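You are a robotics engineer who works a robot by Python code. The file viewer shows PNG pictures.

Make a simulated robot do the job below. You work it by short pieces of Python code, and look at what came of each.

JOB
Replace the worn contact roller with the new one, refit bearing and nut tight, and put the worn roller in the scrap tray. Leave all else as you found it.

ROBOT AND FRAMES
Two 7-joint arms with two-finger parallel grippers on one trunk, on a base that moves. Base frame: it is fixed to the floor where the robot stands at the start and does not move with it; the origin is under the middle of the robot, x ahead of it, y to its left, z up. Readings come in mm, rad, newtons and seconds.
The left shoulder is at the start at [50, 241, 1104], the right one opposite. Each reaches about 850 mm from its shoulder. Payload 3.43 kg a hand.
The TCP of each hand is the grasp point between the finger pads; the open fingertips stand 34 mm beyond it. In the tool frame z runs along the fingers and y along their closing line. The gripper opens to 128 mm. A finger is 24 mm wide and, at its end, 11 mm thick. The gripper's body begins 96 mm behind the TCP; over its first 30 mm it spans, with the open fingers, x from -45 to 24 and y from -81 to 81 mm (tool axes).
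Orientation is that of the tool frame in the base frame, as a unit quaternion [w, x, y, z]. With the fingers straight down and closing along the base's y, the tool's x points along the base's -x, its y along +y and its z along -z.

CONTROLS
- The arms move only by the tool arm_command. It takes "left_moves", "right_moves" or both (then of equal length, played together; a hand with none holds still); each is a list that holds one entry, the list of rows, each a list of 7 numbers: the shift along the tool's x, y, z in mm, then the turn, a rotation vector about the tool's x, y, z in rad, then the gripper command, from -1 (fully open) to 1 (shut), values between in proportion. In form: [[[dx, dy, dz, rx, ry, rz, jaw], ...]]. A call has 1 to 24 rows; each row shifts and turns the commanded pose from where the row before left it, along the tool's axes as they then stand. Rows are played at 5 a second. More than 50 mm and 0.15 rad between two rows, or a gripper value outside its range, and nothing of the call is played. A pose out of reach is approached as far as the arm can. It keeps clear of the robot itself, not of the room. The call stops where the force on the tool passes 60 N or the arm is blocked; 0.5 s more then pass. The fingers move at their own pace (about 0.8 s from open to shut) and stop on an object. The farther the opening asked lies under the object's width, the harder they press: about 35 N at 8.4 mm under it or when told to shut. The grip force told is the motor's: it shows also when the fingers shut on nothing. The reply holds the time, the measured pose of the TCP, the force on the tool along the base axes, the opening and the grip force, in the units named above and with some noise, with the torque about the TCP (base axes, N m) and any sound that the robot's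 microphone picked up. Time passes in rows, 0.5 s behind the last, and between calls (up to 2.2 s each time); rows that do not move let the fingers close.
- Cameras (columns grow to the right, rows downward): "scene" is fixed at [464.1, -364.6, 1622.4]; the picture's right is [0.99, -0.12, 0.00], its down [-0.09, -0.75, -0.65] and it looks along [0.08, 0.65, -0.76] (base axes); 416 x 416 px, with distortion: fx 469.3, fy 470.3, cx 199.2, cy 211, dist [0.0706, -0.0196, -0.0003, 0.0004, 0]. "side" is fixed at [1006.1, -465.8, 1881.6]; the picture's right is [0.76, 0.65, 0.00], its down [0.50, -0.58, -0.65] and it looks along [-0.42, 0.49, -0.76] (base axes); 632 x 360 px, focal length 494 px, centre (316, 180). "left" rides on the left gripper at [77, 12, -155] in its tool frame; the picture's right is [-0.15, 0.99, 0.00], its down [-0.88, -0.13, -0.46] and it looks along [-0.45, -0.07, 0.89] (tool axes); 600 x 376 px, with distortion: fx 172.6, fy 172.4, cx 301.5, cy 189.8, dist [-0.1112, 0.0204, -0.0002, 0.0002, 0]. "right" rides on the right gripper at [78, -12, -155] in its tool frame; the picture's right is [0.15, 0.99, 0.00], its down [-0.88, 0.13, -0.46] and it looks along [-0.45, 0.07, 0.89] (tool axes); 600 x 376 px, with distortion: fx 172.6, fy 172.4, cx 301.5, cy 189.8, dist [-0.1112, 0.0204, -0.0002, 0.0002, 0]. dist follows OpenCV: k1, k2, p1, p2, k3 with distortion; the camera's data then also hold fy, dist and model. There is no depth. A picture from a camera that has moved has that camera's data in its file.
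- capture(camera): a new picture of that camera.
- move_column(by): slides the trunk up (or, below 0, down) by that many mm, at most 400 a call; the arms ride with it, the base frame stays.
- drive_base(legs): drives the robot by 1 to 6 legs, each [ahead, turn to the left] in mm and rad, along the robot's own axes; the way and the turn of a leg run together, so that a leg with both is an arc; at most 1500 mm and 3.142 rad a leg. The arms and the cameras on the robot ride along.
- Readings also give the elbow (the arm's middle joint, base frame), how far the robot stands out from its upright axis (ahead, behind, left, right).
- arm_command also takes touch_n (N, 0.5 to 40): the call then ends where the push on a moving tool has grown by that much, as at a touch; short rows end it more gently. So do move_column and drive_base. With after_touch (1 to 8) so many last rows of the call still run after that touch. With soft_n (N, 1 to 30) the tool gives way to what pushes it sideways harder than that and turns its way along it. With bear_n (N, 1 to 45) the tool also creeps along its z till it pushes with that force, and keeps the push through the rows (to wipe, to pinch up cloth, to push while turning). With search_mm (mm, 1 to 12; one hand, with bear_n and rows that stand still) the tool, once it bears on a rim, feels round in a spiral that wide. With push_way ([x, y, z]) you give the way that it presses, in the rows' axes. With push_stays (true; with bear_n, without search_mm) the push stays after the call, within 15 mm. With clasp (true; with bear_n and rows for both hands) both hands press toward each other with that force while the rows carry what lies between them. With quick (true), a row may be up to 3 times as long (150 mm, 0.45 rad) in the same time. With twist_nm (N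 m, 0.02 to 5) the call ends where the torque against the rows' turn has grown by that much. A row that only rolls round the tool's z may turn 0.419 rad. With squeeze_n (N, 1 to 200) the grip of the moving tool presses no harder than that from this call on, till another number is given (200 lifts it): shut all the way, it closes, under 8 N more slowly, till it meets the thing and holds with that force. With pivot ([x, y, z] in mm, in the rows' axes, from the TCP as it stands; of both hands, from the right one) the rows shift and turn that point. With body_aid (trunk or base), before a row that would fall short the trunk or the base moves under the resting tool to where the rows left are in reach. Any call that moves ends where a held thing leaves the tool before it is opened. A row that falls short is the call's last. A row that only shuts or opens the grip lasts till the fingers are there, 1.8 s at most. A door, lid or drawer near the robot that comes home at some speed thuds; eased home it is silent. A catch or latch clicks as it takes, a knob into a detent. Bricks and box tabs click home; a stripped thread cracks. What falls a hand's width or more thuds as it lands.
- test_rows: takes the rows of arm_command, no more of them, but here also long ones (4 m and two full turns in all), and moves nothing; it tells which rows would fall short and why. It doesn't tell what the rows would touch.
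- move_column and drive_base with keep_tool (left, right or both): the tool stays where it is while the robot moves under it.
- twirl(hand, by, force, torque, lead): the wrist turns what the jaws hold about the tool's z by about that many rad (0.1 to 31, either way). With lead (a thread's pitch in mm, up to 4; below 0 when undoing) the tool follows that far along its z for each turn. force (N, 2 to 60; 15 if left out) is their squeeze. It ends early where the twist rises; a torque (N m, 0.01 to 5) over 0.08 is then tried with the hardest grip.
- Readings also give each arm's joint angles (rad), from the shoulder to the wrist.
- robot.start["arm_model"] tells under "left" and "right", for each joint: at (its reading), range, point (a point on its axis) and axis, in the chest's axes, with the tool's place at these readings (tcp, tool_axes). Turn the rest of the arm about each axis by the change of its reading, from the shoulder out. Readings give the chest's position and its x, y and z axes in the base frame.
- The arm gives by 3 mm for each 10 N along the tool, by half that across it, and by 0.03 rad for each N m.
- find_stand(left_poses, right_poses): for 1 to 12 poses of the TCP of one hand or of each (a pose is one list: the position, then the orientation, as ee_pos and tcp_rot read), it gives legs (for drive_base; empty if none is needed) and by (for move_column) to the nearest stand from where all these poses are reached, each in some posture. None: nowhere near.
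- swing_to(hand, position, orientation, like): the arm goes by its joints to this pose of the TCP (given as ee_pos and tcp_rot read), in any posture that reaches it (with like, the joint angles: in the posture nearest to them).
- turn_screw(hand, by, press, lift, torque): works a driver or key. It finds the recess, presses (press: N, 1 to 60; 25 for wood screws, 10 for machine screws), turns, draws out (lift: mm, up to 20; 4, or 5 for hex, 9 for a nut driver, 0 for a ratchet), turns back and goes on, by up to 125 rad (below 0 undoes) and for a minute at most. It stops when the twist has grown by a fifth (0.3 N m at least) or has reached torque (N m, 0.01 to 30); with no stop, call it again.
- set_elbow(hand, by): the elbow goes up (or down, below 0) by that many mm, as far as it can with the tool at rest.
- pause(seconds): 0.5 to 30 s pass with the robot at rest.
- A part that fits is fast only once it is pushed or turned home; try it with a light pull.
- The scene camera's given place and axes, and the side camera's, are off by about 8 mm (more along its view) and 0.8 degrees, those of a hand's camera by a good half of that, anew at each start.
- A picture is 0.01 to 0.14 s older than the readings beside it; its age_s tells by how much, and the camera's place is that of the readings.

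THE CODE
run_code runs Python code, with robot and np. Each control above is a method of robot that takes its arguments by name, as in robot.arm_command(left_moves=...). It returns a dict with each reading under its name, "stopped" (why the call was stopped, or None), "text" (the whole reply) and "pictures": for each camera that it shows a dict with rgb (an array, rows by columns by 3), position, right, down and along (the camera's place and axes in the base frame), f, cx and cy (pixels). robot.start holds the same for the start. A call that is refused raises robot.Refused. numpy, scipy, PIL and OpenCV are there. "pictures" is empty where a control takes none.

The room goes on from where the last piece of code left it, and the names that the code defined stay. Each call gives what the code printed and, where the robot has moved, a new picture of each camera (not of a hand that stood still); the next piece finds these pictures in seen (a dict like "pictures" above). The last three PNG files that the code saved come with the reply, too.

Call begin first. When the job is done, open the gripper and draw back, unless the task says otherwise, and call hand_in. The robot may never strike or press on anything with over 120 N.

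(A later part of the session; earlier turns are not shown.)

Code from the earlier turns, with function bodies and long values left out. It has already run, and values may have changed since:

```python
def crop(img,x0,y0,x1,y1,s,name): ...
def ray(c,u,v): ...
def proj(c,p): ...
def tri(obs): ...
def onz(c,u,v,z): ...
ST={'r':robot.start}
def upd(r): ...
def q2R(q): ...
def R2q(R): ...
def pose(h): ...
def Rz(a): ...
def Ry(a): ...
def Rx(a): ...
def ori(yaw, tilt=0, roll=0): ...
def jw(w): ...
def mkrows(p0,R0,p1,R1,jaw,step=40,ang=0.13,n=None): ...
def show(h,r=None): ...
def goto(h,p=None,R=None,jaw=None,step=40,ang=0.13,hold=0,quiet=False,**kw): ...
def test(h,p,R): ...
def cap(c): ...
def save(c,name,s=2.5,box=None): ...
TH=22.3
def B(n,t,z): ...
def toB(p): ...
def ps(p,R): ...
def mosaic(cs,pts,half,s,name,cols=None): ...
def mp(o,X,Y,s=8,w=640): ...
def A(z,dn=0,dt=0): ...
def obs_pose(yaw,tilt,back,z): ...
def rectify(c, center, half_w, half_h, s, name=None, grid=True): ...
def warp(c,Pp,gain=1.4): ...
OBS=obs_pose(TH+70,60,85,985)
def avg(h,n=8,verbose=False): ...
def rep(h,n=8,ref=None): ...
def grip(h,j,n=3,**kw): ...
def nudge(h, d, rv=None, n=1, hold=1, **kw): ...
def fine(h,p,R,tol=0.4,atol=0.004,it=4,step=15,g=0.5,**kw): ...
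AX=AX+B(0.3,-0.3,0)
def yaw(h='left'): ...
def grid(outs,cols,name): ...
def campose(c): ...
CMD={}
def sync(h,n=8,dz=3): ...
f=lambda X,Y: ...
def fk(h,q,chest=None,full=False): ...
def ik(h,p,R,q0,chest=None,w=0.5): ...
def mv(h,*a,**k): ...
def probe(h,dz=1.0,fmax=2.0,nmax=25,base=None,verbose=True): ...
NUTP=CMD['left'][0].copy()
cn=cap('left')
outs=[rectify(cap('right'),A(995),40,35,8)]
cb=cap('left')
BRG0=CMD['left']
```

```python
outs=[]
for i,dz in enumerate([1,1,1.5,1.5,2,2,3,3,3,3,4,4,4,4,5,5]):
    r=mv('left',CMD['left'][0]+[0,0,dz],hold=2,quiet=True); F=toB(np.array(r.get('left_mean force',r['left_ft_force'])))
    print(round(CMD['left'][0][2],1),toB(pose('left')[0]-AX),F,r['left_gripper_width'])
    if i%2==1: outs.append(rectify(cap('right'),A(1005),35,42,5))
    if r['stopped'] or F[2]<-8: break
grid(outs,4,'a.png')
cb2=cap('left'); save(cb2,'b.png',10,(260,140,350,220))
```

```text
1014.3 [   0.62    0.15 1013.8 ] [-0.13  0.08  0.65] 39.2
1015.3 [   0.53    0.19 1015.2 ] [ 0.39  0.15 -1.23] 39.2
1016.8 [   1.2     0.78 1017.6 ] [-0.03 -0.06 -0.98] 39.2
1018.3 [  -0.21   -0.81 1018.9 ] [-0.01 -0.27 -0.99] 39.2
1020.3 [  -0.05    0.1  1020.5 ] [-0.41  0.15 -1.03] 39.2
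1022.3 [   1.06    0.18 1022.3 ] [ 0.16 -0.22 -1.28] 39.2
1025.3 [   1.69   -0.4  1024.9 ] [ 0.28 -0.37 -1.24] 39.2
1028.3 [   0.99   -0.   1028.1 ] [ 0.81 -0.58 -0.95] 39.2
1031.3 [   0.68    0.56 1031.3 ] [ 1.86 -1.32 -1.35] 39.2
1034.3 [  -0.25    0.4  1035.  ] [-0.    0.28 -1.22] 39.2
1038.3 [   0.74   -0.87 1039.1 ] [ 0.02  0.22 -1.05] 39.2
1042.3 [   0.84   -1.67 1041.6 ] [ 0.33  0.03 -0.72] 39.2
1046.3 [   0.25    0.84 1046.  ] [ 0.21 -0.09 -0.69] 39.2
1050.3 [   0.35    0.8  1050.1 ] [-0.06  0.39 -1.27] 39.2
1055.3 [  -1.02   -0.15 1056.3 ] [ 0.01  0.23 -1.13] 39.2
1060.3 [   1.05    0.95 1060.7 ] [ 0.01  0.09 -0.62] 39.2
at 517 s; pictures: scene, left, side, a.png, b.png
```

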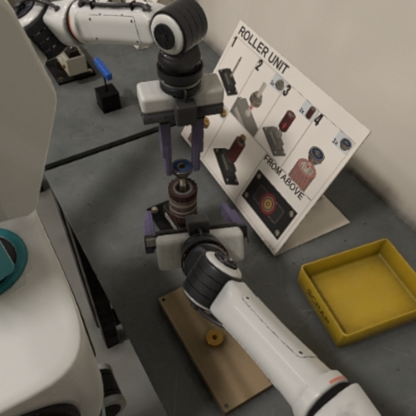

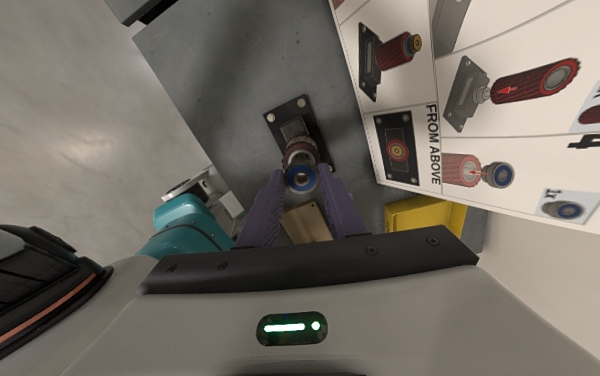

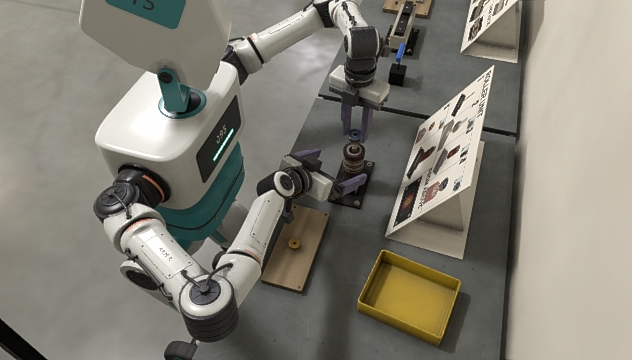

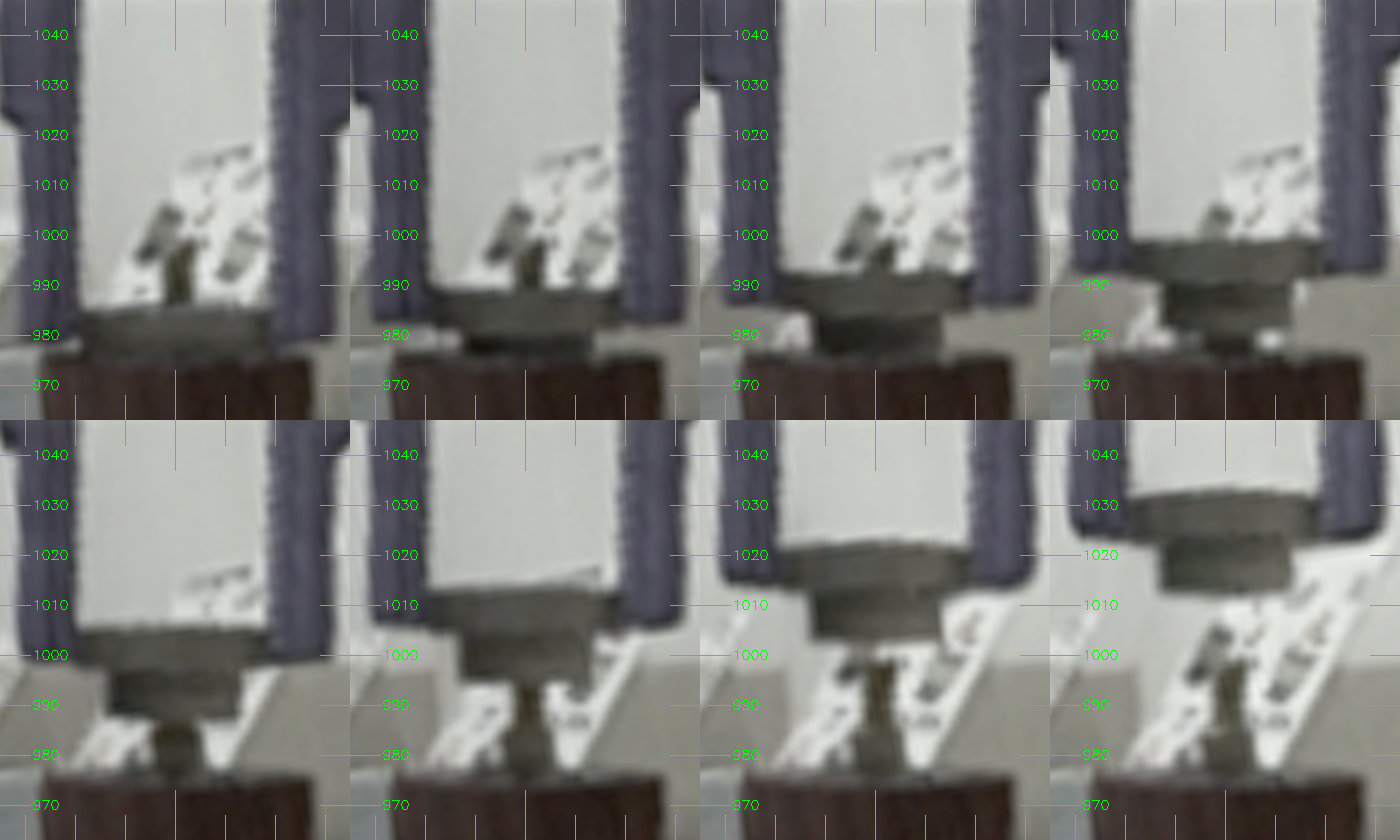

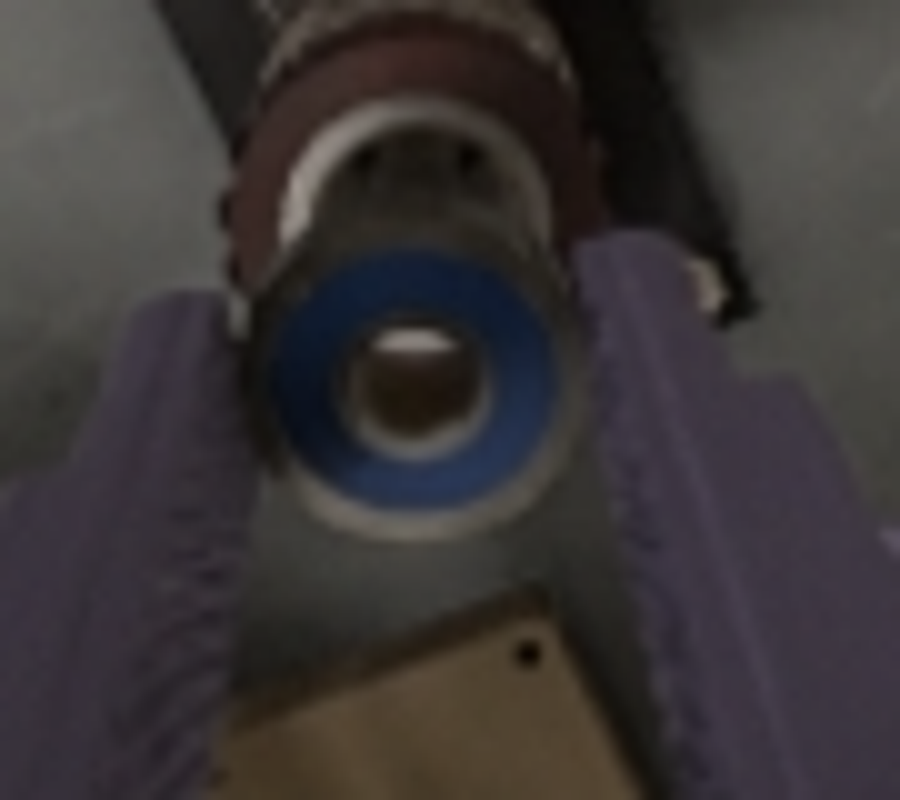

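```python
mv('left',A(1090),step=15)
mv('right',*obs_pose(TH+70,60,180,1050))
mv('right',B(560,-480,1100),ori(TH))
mv('left',A(1090),ori(TH))
mv('left',B(500,-145,1090),ori(TH))
mv('left',B(500,-145,930),ori(TH),step=30,hold=3)
sync('left',4)
mv('left',B(500,-145,920),ori(TH),step=5,hold=3)
ok=probe('left',1.0,1.0,12)
print(ok)
save(cap('left'),'b.png',10,(260,140,350,220))
```

```text
left B [ 574.5    37.51 1091.4 ] err [ 0.56 -0.26  1.4 ] 0.0047 F [-0.1 -0.4 -1. ] w 39.2 gf 35.0
right B [ 511.2  -130.54 1051.5 ] err [-1.18  0.84  1.5 ] 0.0032 F [-0.2 -0.2 -0.4] w 127.9 gf 0.0
right B [ 559.25 -477.2  1101.  ] err [-0.75  2.8   1.  ] 0.0031 F [-0.8 -0.2 -0.2] w 127.9 gf 0.0
left B [ 575.04   37.5  1089.6 ] err [ 1.1  -0.26 -0.4 ] 0.0086 F [ 0.1 -0.4 -0.5] w 39.2 gf 35.3
left B [ 500.23 -144.63 1091.1 ] err [0.23 0.37 1.1 ] 0.0052 F [-0.3  0.1 -1.7] w 39.2 gf 34.4
left B [ 499.5  -145.09  931.1 ] err [-0.5  -0.09  1.1 ] 0.0048 F [ 0.1 -0.3 -1.4] w 39.2 gf 34.8
sync [-0.92 -0.19  1.02] sd [0.42 0.4  0.55] rot [-0.48  2.45 -2.66]
left B [ 499.77 -144.44  919.4 ] err [-0.23  0.56 -0.6 ] 0.0063 F [-0.1 -0.1 -1.2] w 39.2 gf 34.9
919.0 [ 500.23 -144.63  919.8 ] [ 0.3  0.2 -0.8]
918.0 [ 500.03 -144.33  917.6 ] [ 0.1 -0.3 -0.7]
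917.0 [ 501.25 -145.05  915.3 ] [ 0.2  0.2 -0.8]
916.0 [ 501.25 -145.05  915.  ] [-0.1 -0.4 -1.3]
915.0 [ 501.54 -145.39  913.6 ] [-0.2 -0.2 -0.9]
914.0 [ 501.64 -145.42  913.1 ] [ 0.1  0.1 -0.9]
913.0 [ 500.82 -145.31  913.7 ] [-0.   0.6  2.1]
True
at 540 s; pictures: scene, right, left, side, b.png
```

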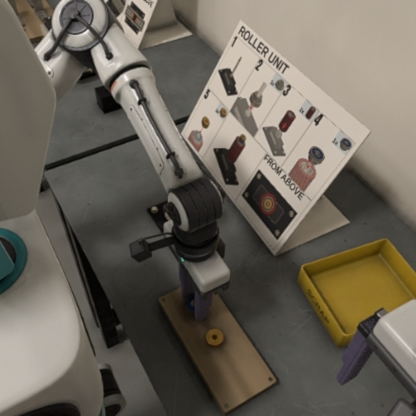

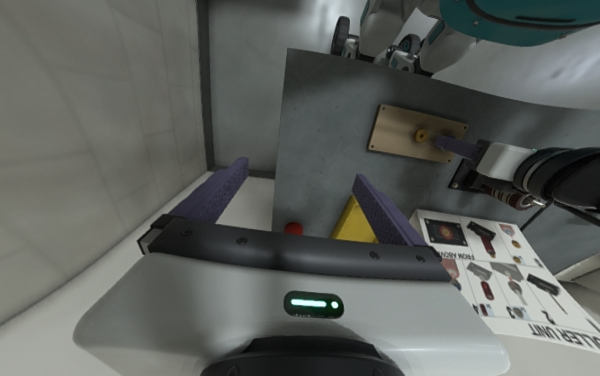

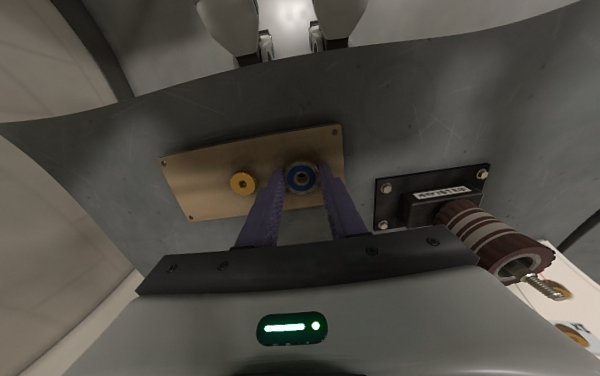

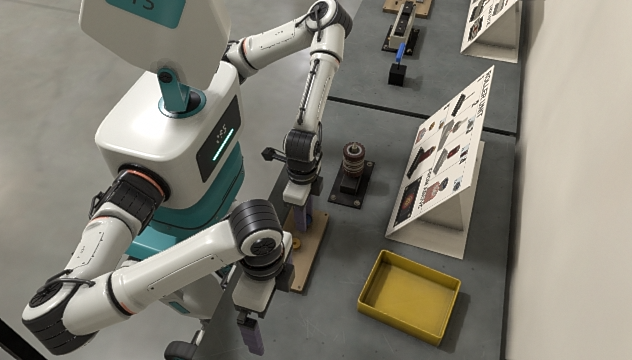

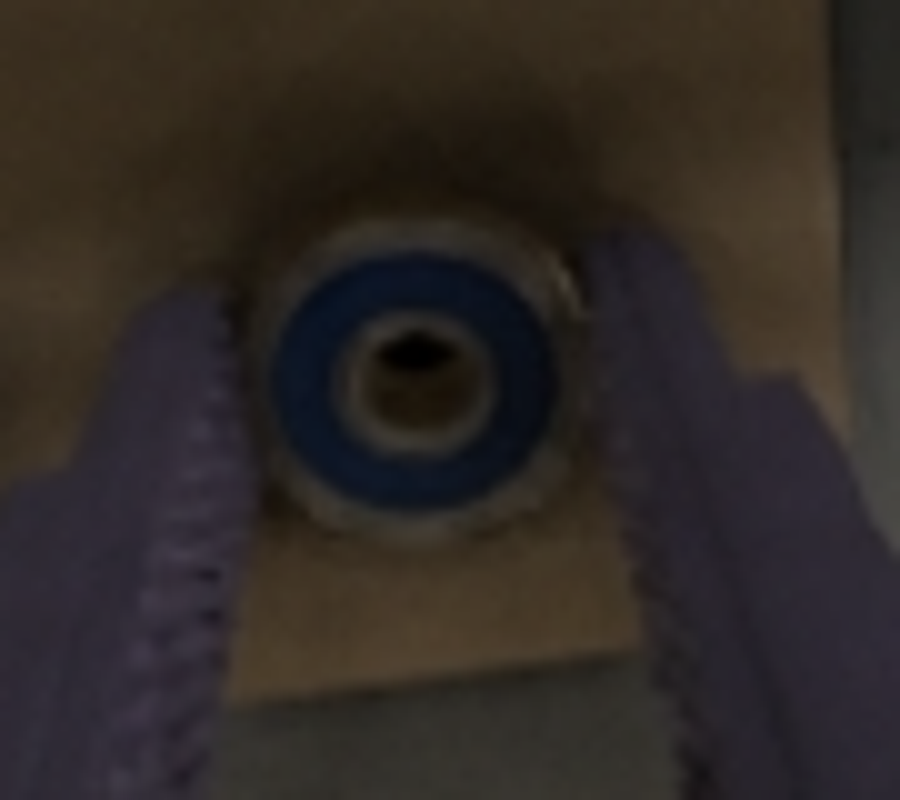

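```python
mv('left',CMD['left'][0]+[0,0,0.6],hold=2)
BRGP=CMD['left'][0].copy()
grip('left',jw(45),3); grip('left',jw(60),3)
cbp=cap('left')
mv('left',BRGP+[0,0,50],step=15)
mv('left',B(500,-145,1090),ori(TH))
mv('left',A(1090),ori(TH))
mv('right',B(760,-420,1080),ori(TH,30),hold=3); v1=cap('right')
mv('right',B(800,-520,1030),ori(TH,35),hold=3); v2=cap('right')
save(v1,'a.png'); save(v2,'b.png')
```

```text
left B [ 500.82 -145.31  913.7 ] err [ 0.82 -0.31  0.1 ] 0.0063 F [ 0.2 -0.4  0.3] w 39.2 gf 35.2
left B [ 499.94 -144.3   963.4 ] err [-0.06  0.7  -0.2 ] 0.0063 F [ 0.3 -0.7  0.3] w 60.1 gf 0.1
left B [ 499.09 -145.03 1088.5 ] err [-0.91 -0.03 -1.5 ] 0.0063 F [-0.3 -0.2  0.1] w 60.1 gf 0.0
left B [ 573.76   38.35 1089.4 ] err [-0.18  0.59 -0.6 ] 0.0069 F [-0.4  0.2  0.5] w 60.1 gf 0.1
right B [ 759.81 -419.06 1081.3 ] err [-0.19  0.94  1.3 ] 0.0057 F [ 0.8  0.4 -0. ] w 127.9 gf 0.0
right B [ 800.58 -518.35 1031.  ] err [0.58 1.65 1.  ] 0.0042 F [ 0.4 -0.3  0. ] w 127.9 gf 0.0
at 550 s; pictures: scene, right, left, side, a.png, b.png
```

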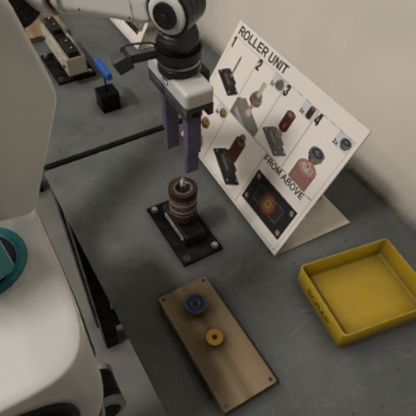

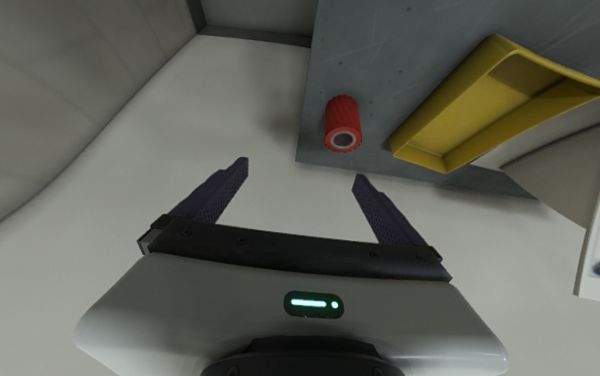

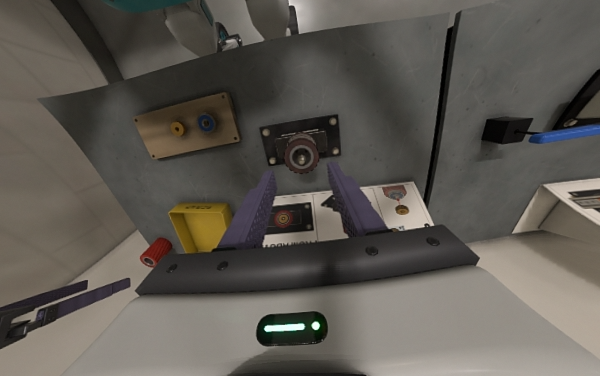

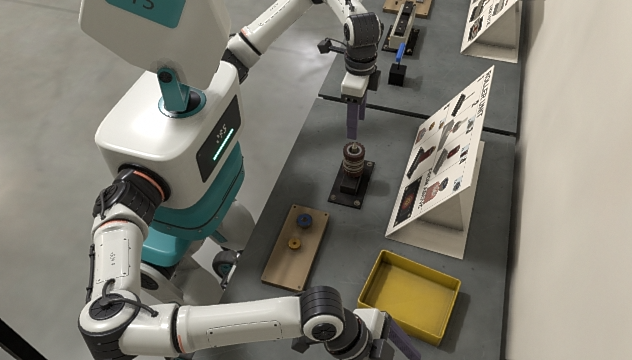

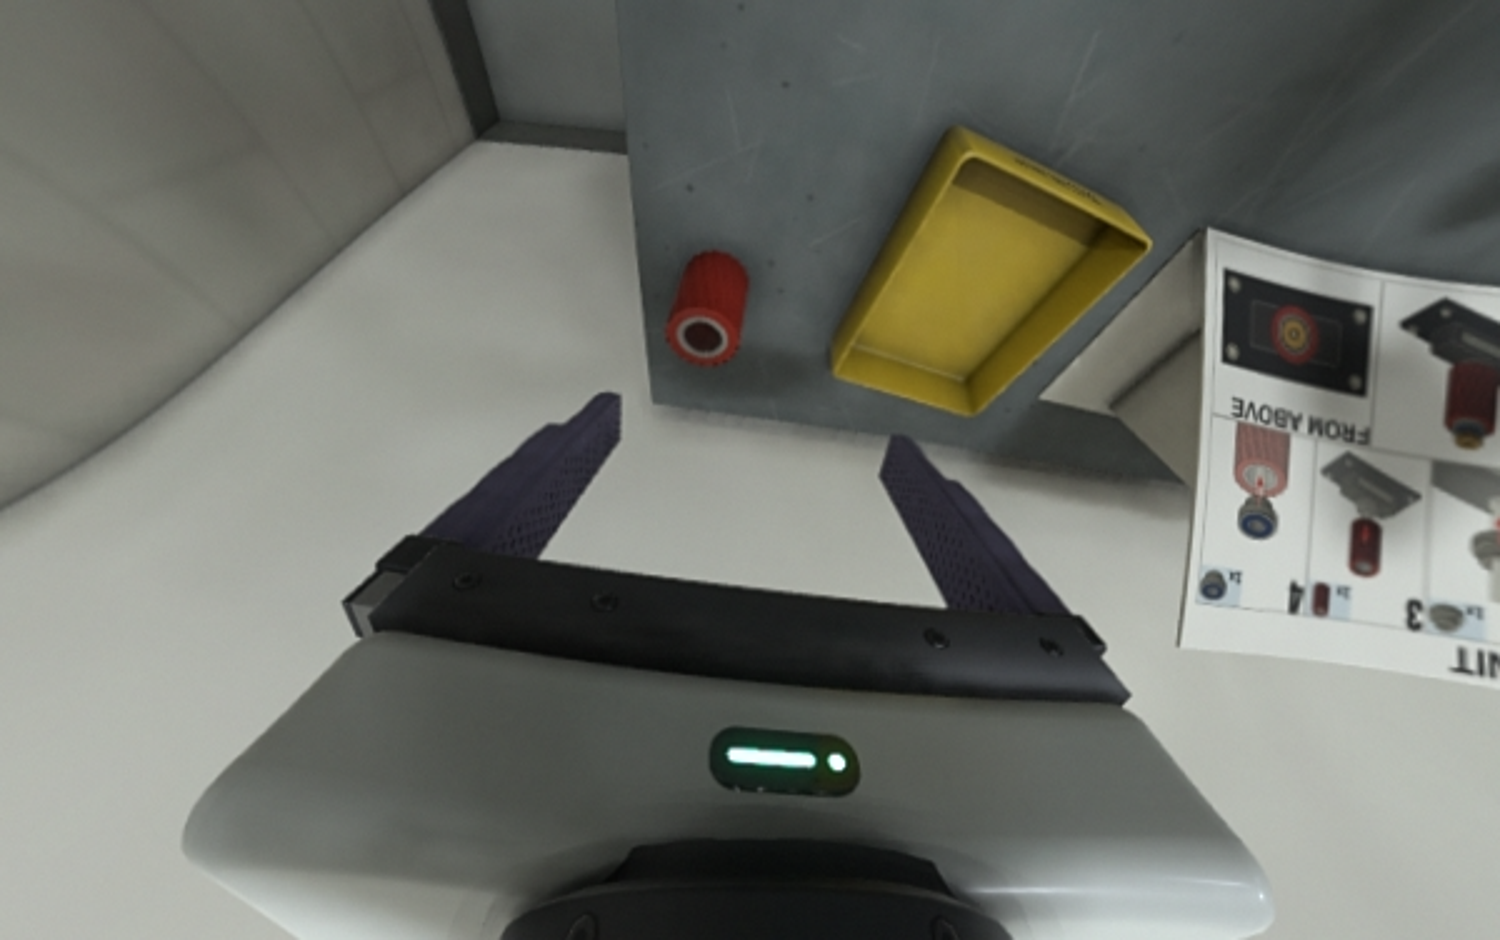

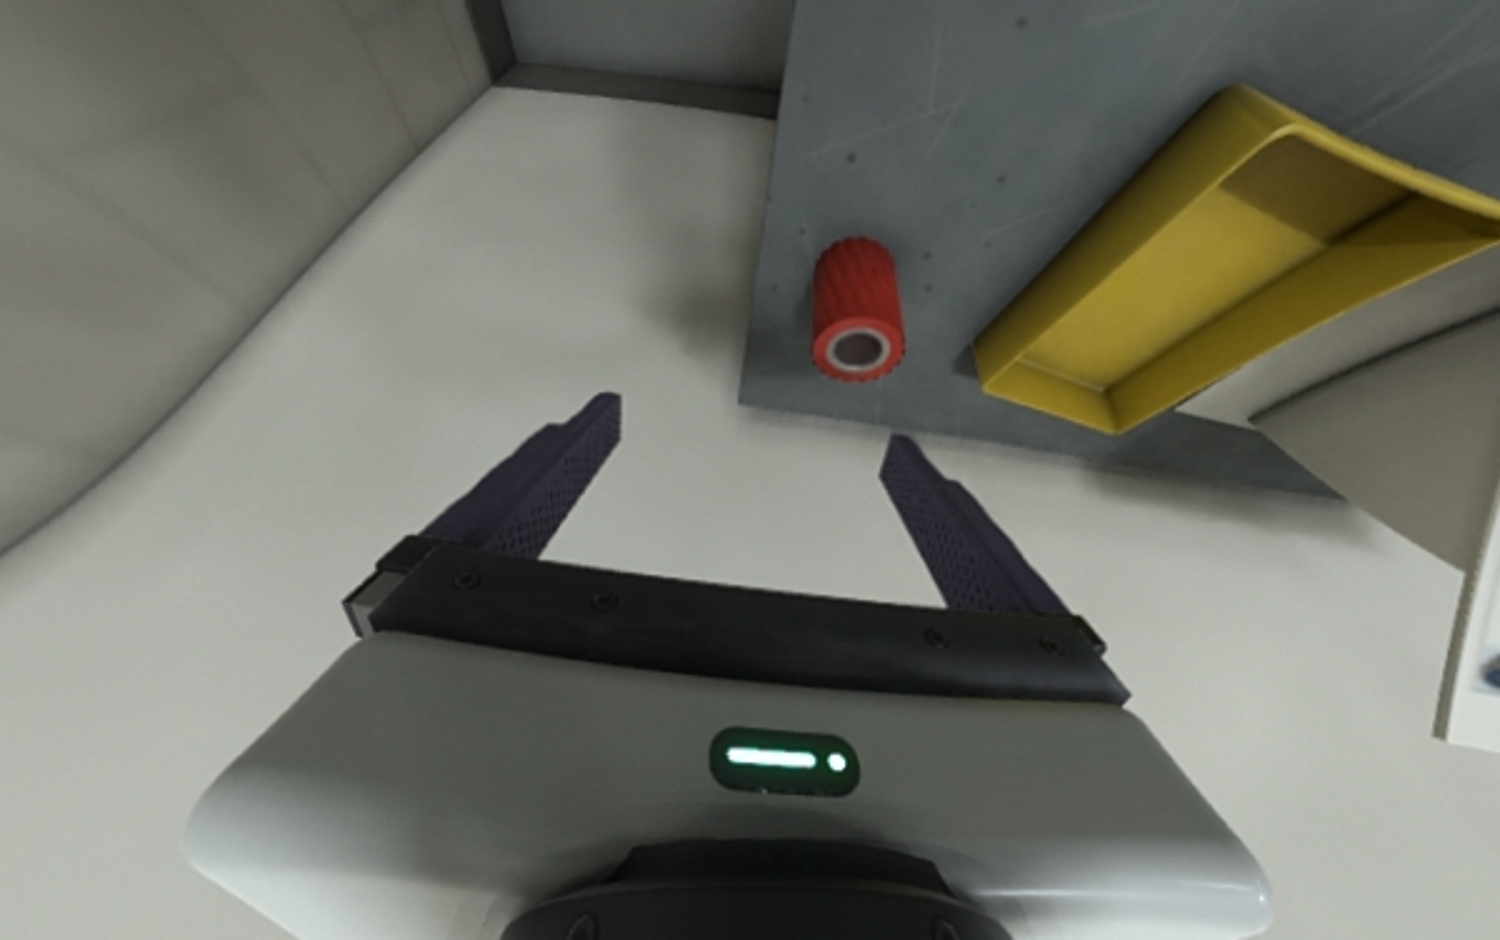

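```python
p,e=tri([(v1,*f(703,335)),(v2,*f(857,348))]); print('roller top',toB(p),e); NEW=p
print(toB(onz(v1,*f(703,335),925)),toB(onz(v2,*f(857,348),925)))
for nm,a,b in [('rim NR',(968,153),(1288,128)),('rim FR',(835,375),(985,390)),('rim FL',(970,414),(1116,433)),('base NR',(956,127),(1238,86))]:
    p,e=tri([(v1,*f(*a)),(v2,*f(*b))]); print(nm,toB(p),e)
print('rim NL',toB(onz(v1,*f(1150,243),897)))
print('card corner',toB(onz(v1,*f(1207,229),850)))
q=np.array(ST['r']['left_joint angles'])
for tilt in (0,15,25,35):
  for yw in (-30,):
    qq=q
    for nm,p,R in [('unit',A(965),ori(TH+yw,tilt)),('unithi',A(1085),ori(TH+yw,tilt)),('mid',B(600,-250,1050),ori(TH+yw,tilt)),('trayhi',B(775,-265,1010),ori(TH+yw,tilt)),('tray',B(775,-265,915),ori(TH+yw,tilt))]:
        qq,e=ik('left',p,R,qq); print(tilt,yw,nm,qq,round(e,1),toB(fk('left',qq,full=True)[2][3]))
```

```text
roller top [ 827.56 -461.67  922.07] [1.3, 1.3]
[ 823.45 -460.96  925.  ] [ 826.63 -462.65  925.  ]
rim NR [ 686.62 -323.21  901.84] [1.0, 1.0]
rim FR [ 865.19 -350.47  901.67] [1.2, 1.2]
rim FL [ 884.58 -215.    902.25] [1.4, 1.4]
base NR [ 685.75 -320.08  857.17] [1.0, 1.0]
rim NL [ 707.65 -180.36  897.  ]
card corner [ 704.24 -106.12  850.  ]
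0 -30 unit [ 1.96  0.77 -1.74  1.94  1.87 -1.57  0.62] 0.0 [ 432.65  303.1  1194.46]
0 -30 unithi [ 2.23  0.69 -1.74  1.74  2.11 -1.75  0.53] 0.0 [ 413.47  284.26 1258.59]
0 -30 mid [ 2.03 -0.19 -1.61  1.02  2.02 -1.7   0.71] 0.0 [ 483.7    23.24 1238.85]
0 -30 trayhi [ 1.82 -0.4  -1.57  0.31  1.73 -1.64  0.2 ] 60.0 [ 482.29  -38.4  1175.65]
0 -30 tray [ 1.65 -0.4  -1.57  0.34  1.62 -1.52  0.21] 50.4 [ 490.    -38.39 1128.93]
15 -30 unit [ 1.86  0.95 -1.59  2.17  1.66 -1.45  0.7 ] 0.0 [ 400.92  342.34 1163.21]
15 -30 unithi [ 2.16  0.87 -1.57  1.97  1.95 -1.61  0.62] 0.0 [ 391.43  325.67 1227.1 ]
15 -30 mid [ 2.04 -0.02 -1.57  1.4   1.83 -1.48  0.91] 0.0 [ 489.17   74.01 1247.47]
15 -30 trayhi [ 1.82 -0.4  -1.57  0.34  1.68 -1.48  0.23] 12.0 [ 482.17  -38.4  1176.09]
15 -30 tray [ 1.64 -0.4  -1.57  0.37  1.55 -1.36  0.25] 2.8 [ 490.18  -38.39 1126.51]
25 -30 unit [ 1.75  1.07 -1.48  2.31  1.51 -1.37  0.74] 0.0 [ 376.17  363.89 1137.91]
25 -30 unithi [ 2.09  0.99 -1.46  2.11  1.84 -1.52  0.67] 0.0 [ 374.91  348.99 1201.89]
25 -30 mid [ 2.04  0.06 -1.55  1.6   1.66 -1.38  1.06] 0.0 [ 490.9    99.2  1246.68]
25 -30 trayhi [ 1.77 -0.21 -1.48  0.75  1.49 -1.35  0.45] 0.0 [ 505.92   17.36 1169.38]
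25 -30 tray [ 1.58 -0.17 -1.49  0.86  1.31 -1.25  0.53] 0.0 [ 515.71   30.18 1110.73]
35 -30 unit [ 1.57  1.19 -1.34  2.44  1.33 -1.26  0.77] 0.0 [ 347.17  381.45 1111.12]
35 -30 unithi [ 1.98  1.1  -1.35  2.26  1.71 -1.42  0.71] 0.0 [ 355.58  368.95 1174.64]
35 -30 mid [ 2.02  0.12 -1.55  1.79  1.45 -1.31  1.22] 0.0 [ 492.84  118.19 1241.67]
35 -30 trayhi [ 1.73 -0.05 -1.48  1.08  1.31 -1.22  0.66] 0.0 [ 517.65   64.78 1157.77]
35 -30 tray [ 1.51 -0.03 -1.48  1.14  1.09 -1.15  0.72] 0.0 [ 522.02   70.43 1091.45]
at 550 s; pictures: none, as the robot has not moved
```

```python
mv('right',B(600,-450,1100),ori(TH))
mv('right',*obs_pose(TH+70,60,200,1040))
OBS2=obs_pose(TH+70,60,115,975)
mv('right',*OBS2,step=25)
mv('left',A(1060),ori(TH-105),jaw=jw(74))
mv('left',A(1020),step=15,hold=3)
sync('left',4)
mv('left',A(968),ori(TH-105),step=10,hold=3,touch_n=5)
grip('left',1,6); rep('left',2)
outs=[rectify(cap('right'),A(960),50,85,4)]
cw=cap('left'); save(cw,'b.png',8,(240,130,370,250))
for i,dz in enumerate([1.5,1.5,2,3,4,6]):
    r=mv('left',CMD['left'][0]+[0,0,dz],hold=2,quiet=True); F=toB(np.array(r.get('left_mean force',r['left_ft_force'])))
    print(round(CMD['left'][0][2],1),toB(pose('left')[0]-AX),F,r['left_gripper_width'])
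    if i%2==1: outs.append(rectify(cap('right'),A(960),50,85,4))
    if r['stopped'] or F[2]<-10: break
grid(outs,4,'a.png')
```

```text
right B [ 599.84 -448.34 1101.4 ] err [-0.16  1.66  1.4 ] 0.0024 F [0.3 0.1 0.2] w 127.9 gf 0.1
right B [ 504.29 -149.76 1041.8 ] err [-1.25  0.42  1.8 ] 0.0017 F [ 0.5 -0.2  0.3] w 127.9 gf 0.1
right B [532.72 -68.57 976.3 ] err [-1.89  1.73  1.3 ] 0.0027 F [-0.   0.2  0. ] w 127.9 gf 0.1
left B [ 573.94   39.04 1059.1 ] err [-0.    1.27 -0.9 ] 0.0051 F [ 0.4 -0.4  0. ] w 74.0 gf 0.0
left B [ 575.67   39.84 1019.7 ] err [ 1.73  2.07 -0.3 ] 0.0032 F [-0.   0.4  0.1] w 74.0 gf 0.1
sync [ 0.39  1.11 -0.45] sd [0.66 0.54 0.29] rot [ 0.89 -2.78  1.4 ]
left B [575.14  36.17 968.4 ] err [ 1.2 -1.6  0.4] 0.0032 F [ 0.2 -0.4 -0.1] w 74.0 gf 0.0
left p [518.8 251.5 968.5] dB [  1.49  -1.94 968.5 ] z [-0.0015, 0.0013, -1.0] yaw -105.0 F_B [ 0.06  0.13 -0.09] M [0.005, 0.005, 0.01] w 55.1 gf 34.8
969.5 [  1.4  -1.9 968.7] [ 0.39 -0.08 -1.95] 55.1
971.0 [  0.59  -0.7  970.3 ] [-0.2   0.05 -1.55] 55.1
973.0 [  0.58  -0.48 971.9 ] [-0.18 -0.18 -1.9 ] 55.1
976.0 [  0.71   0.11 976.4 ] [ 0.27  0.32 -2.04] 55.1
980.0 [  0.39  -0.94 980.  ] [-0.71 -0.93 -2.34] 55.1
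986.0 [  0.05  -0.7  986.9 ] [ 0.23  0.41 -1.59] 55.1
at 574 s; pictures: scene, right, left, side, b.png, a.png
```

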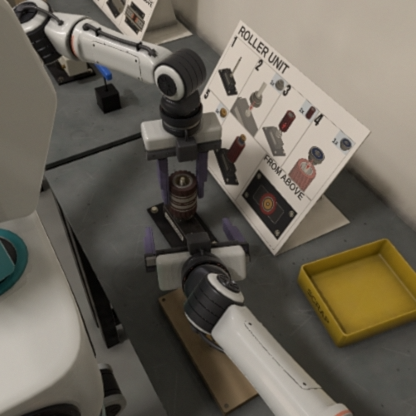

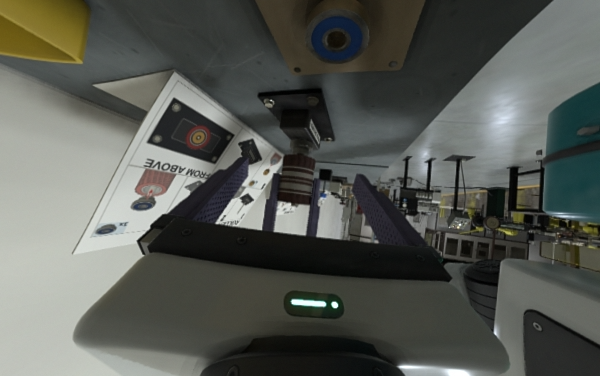

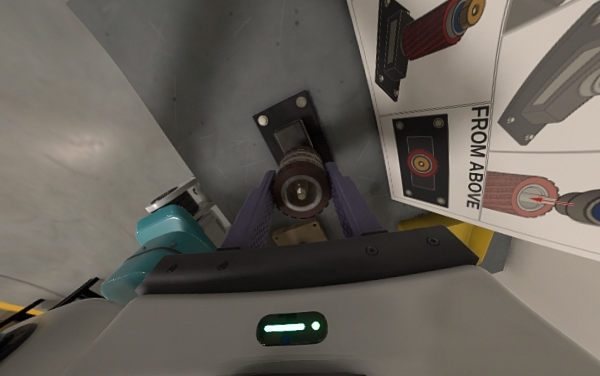

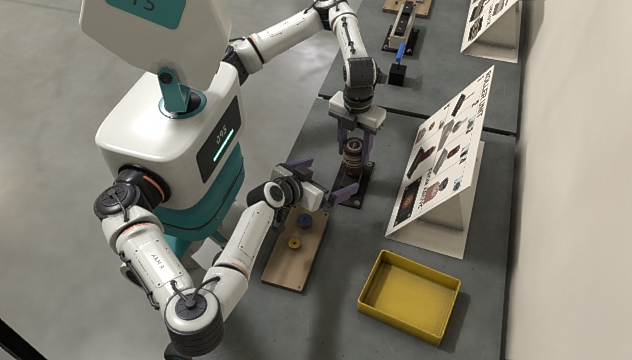

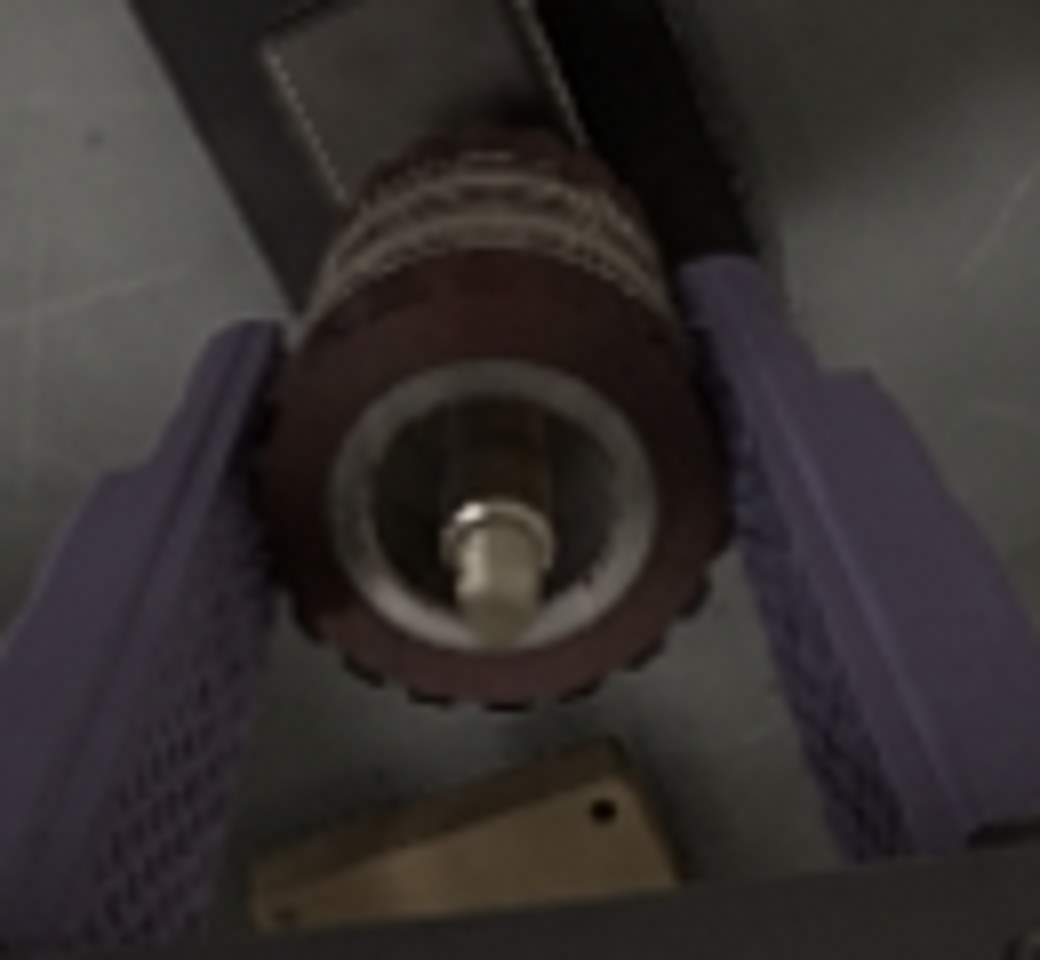

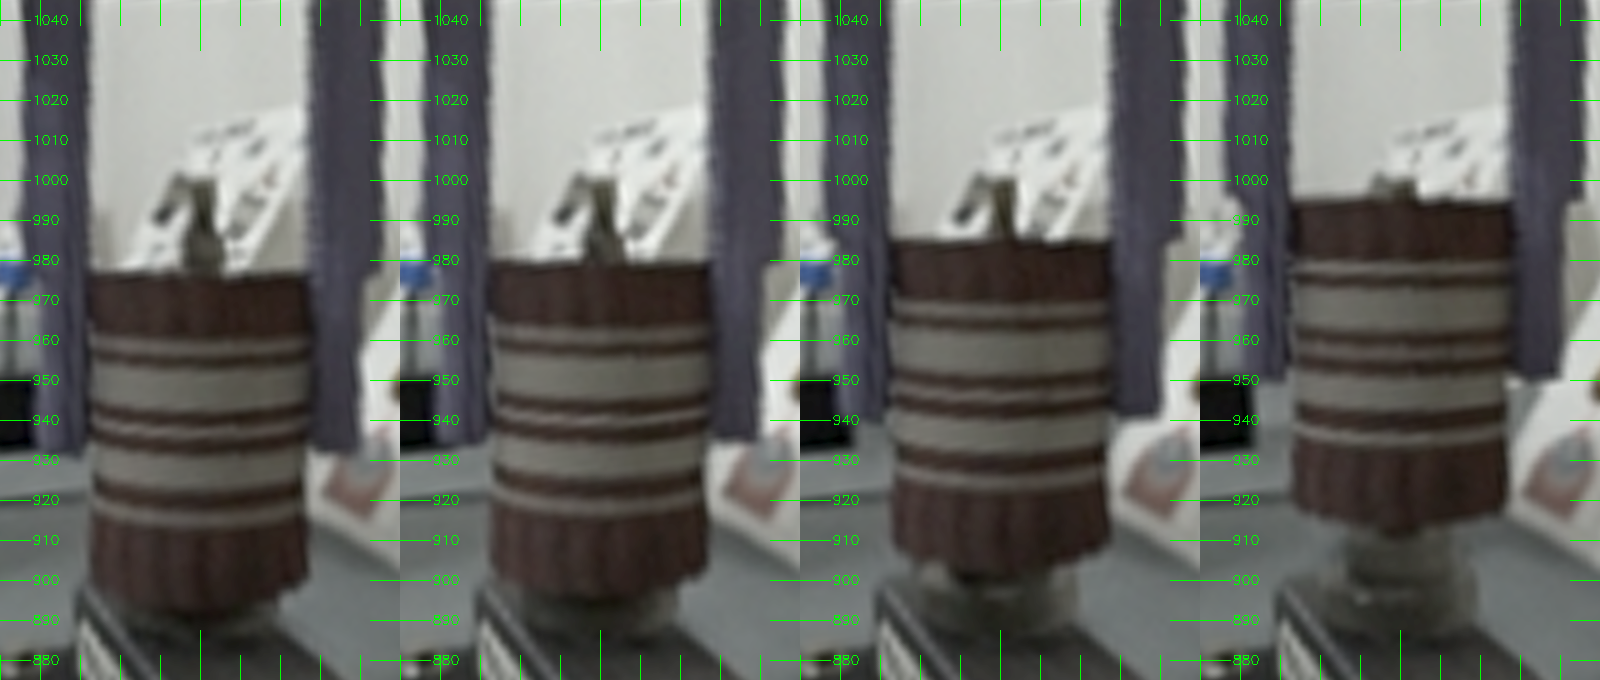

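```python
mv('left',A(1095),step=10,hold=2,touch_n=8)
rectify(cap('right'),A(960),50,85,6,'a.png')
mv('left',B(540,190,1095),ori(TH-30))
mv('left',B(540,190,940),step=25,hold=3)
r=mv('left',B(540,190,905),step=1.6,hold=0,touch_n=2.5)
probe('left',0.7,0.0,4)
save(cap('left'),'b.png',2)
```

```text
left B [ 573.27   37.15 1094.1 ] err [-0.67 -0.62 -0.9 ] 0.0028 F [-0.1  0.2 -1.9] w 55.1 gf 34.9
left B [ 539.49  190.11 1095.4 ] err [-0.51  0.11  0.4 ] 0.0045 F [ 0.7  0.8 -1.7] w 55.1 gf 34.9
left B [540.   189.25 939.  ] err [-0.   -0.75 -1.  ] 0.0045 F [-0.1 -0.1 -2.3] w 55.1 gf 34.6
STOP stopped in row 18 (left hand): the force on the tool changed by as much as was asked; the commanded pose now lies on the row's line, as far along as the tool got
left B [541.38 189.98 915.  ] err [ 1.38 -0.02 10.  ] 0.0045 F [ 0.2  0.3 -2.6] w 55.1 gf 35.3
914.3 [541.51 190.03 914.8 ] [ 0.5 -0.  -0.3]
913.6 [541.51 190.03 914.8 ] [-0.   0.5  2.4]
at 590 s; pictures: scene, left, side, a.png, b.png
```

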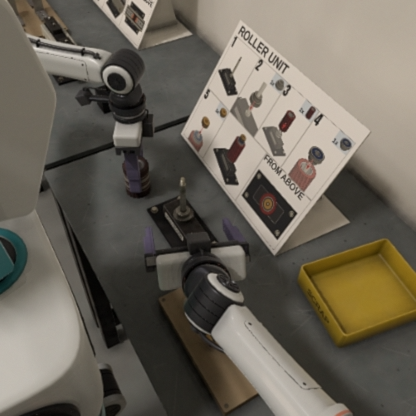

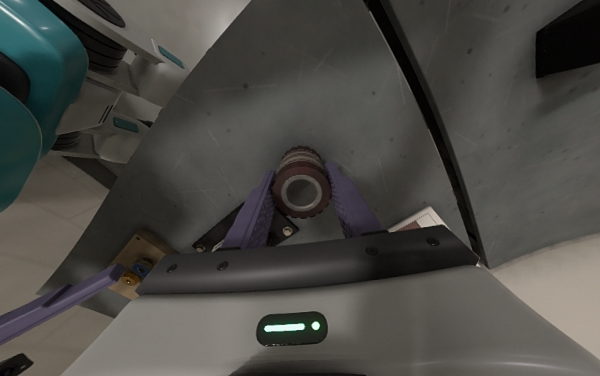

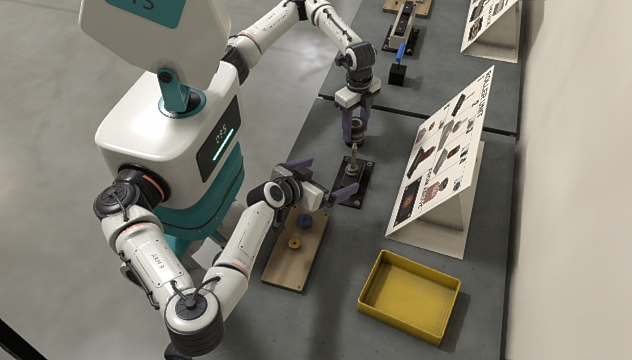

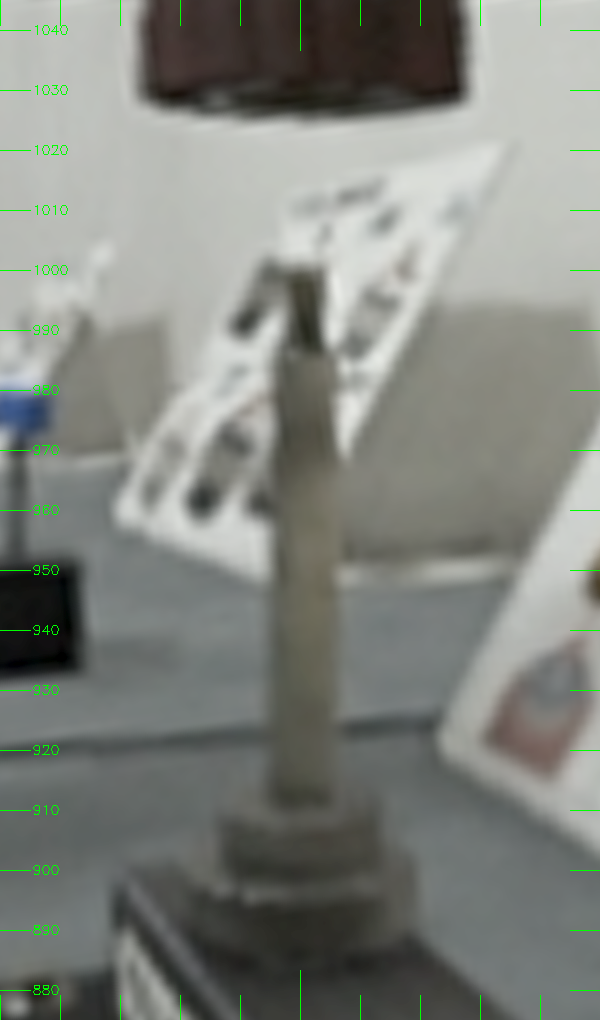

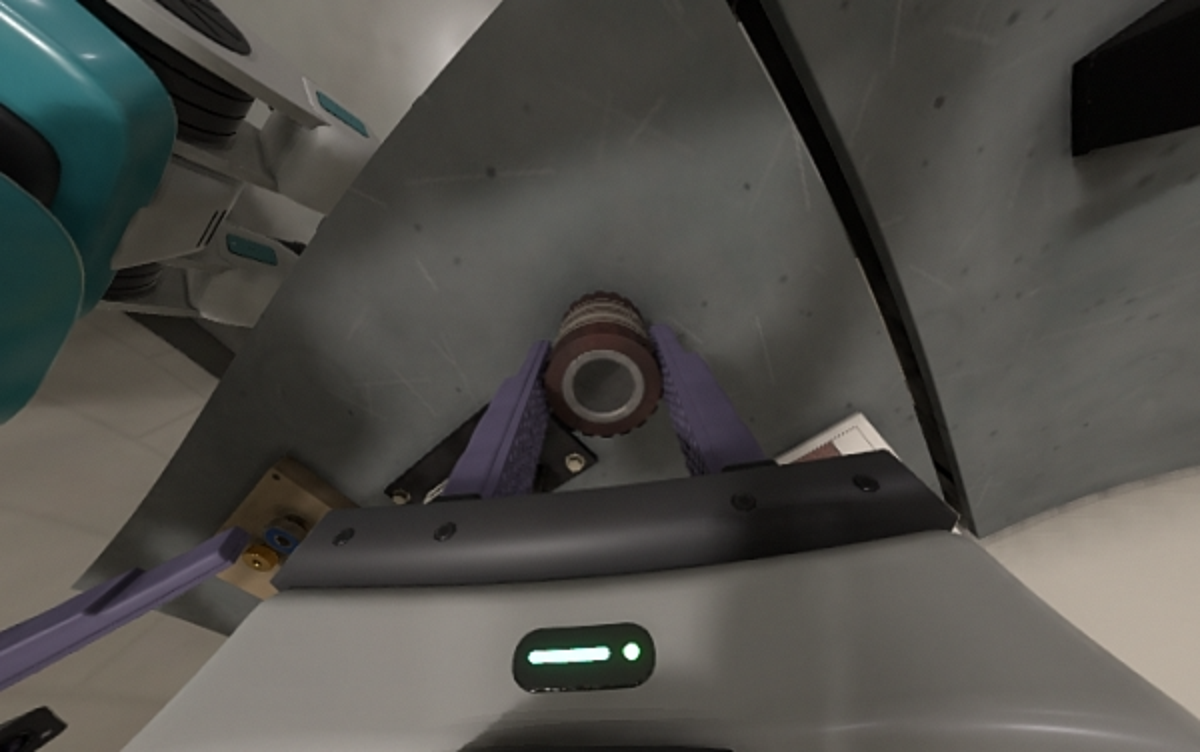

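```python
mv('left',CMD['left'][0]+[0,0,0.6],hold=2)
WORNP=CMD['left'][0].copy()
grip('left',jw(62),3); grip('left',jw(80),3)
mv('left',WORNP+[0,0,90],step=15)
mv('left',B(540,150,1090),ori(TH))
mv('right',*obs_pose(TH+70,60,200,1060))
mv('right',B(650,-440,1060),ori(TH,25))
mv('right',B(826,-462,905)-90*ori(TH,25)[:,2],ori(TH,25),jaw=jw(100),hold=3)
v3=cap('right'); mosaic([v3],[B(826,-462,923)],60,8,'a.png')
```

```text
left B [541.6 190.  914.8] err [0.22 0.02 0.6 ] 0.0 F [-0.1  0.3  1.9] w 55.1 gf 35.3
left B [ 540.59  188.57 1003.4 ] err [-0.79 -1.4  -0.8 ] 0.0049 F [-0.3  0.3  0.5] w 80.3 gf 0.0
left B [ 539.66  148.1  1090.  ] err [-0.34 -1.9   0.  ] 0.0077 F [ 0.6 -0.5  0.4] w 80.3 gf 0.0
right B [ 502.83 -147.   1061.2 ] err [-2.71  3.18  1.2 ] 0.0017 F [-0.6  0.9 -0.2] w 127.9 gf 0.1
right B [ 649.21 -437.57 1061.8 ] err [-0.79  2.43  1.8 ] 0.0009 F [ 0.3 -0.  -0.9] w 127.9 gf 0.1
right B [ 786.45 -459.27  989.1 ] err [-1.52  2.73  2.53] 0.0028 F [ 1.   0.  -0.1] w 100.0 gf 0.0
origin 240 110 proj 299.9 169.6
at 602 s; pictures: scene, right, left, side, a.png
```

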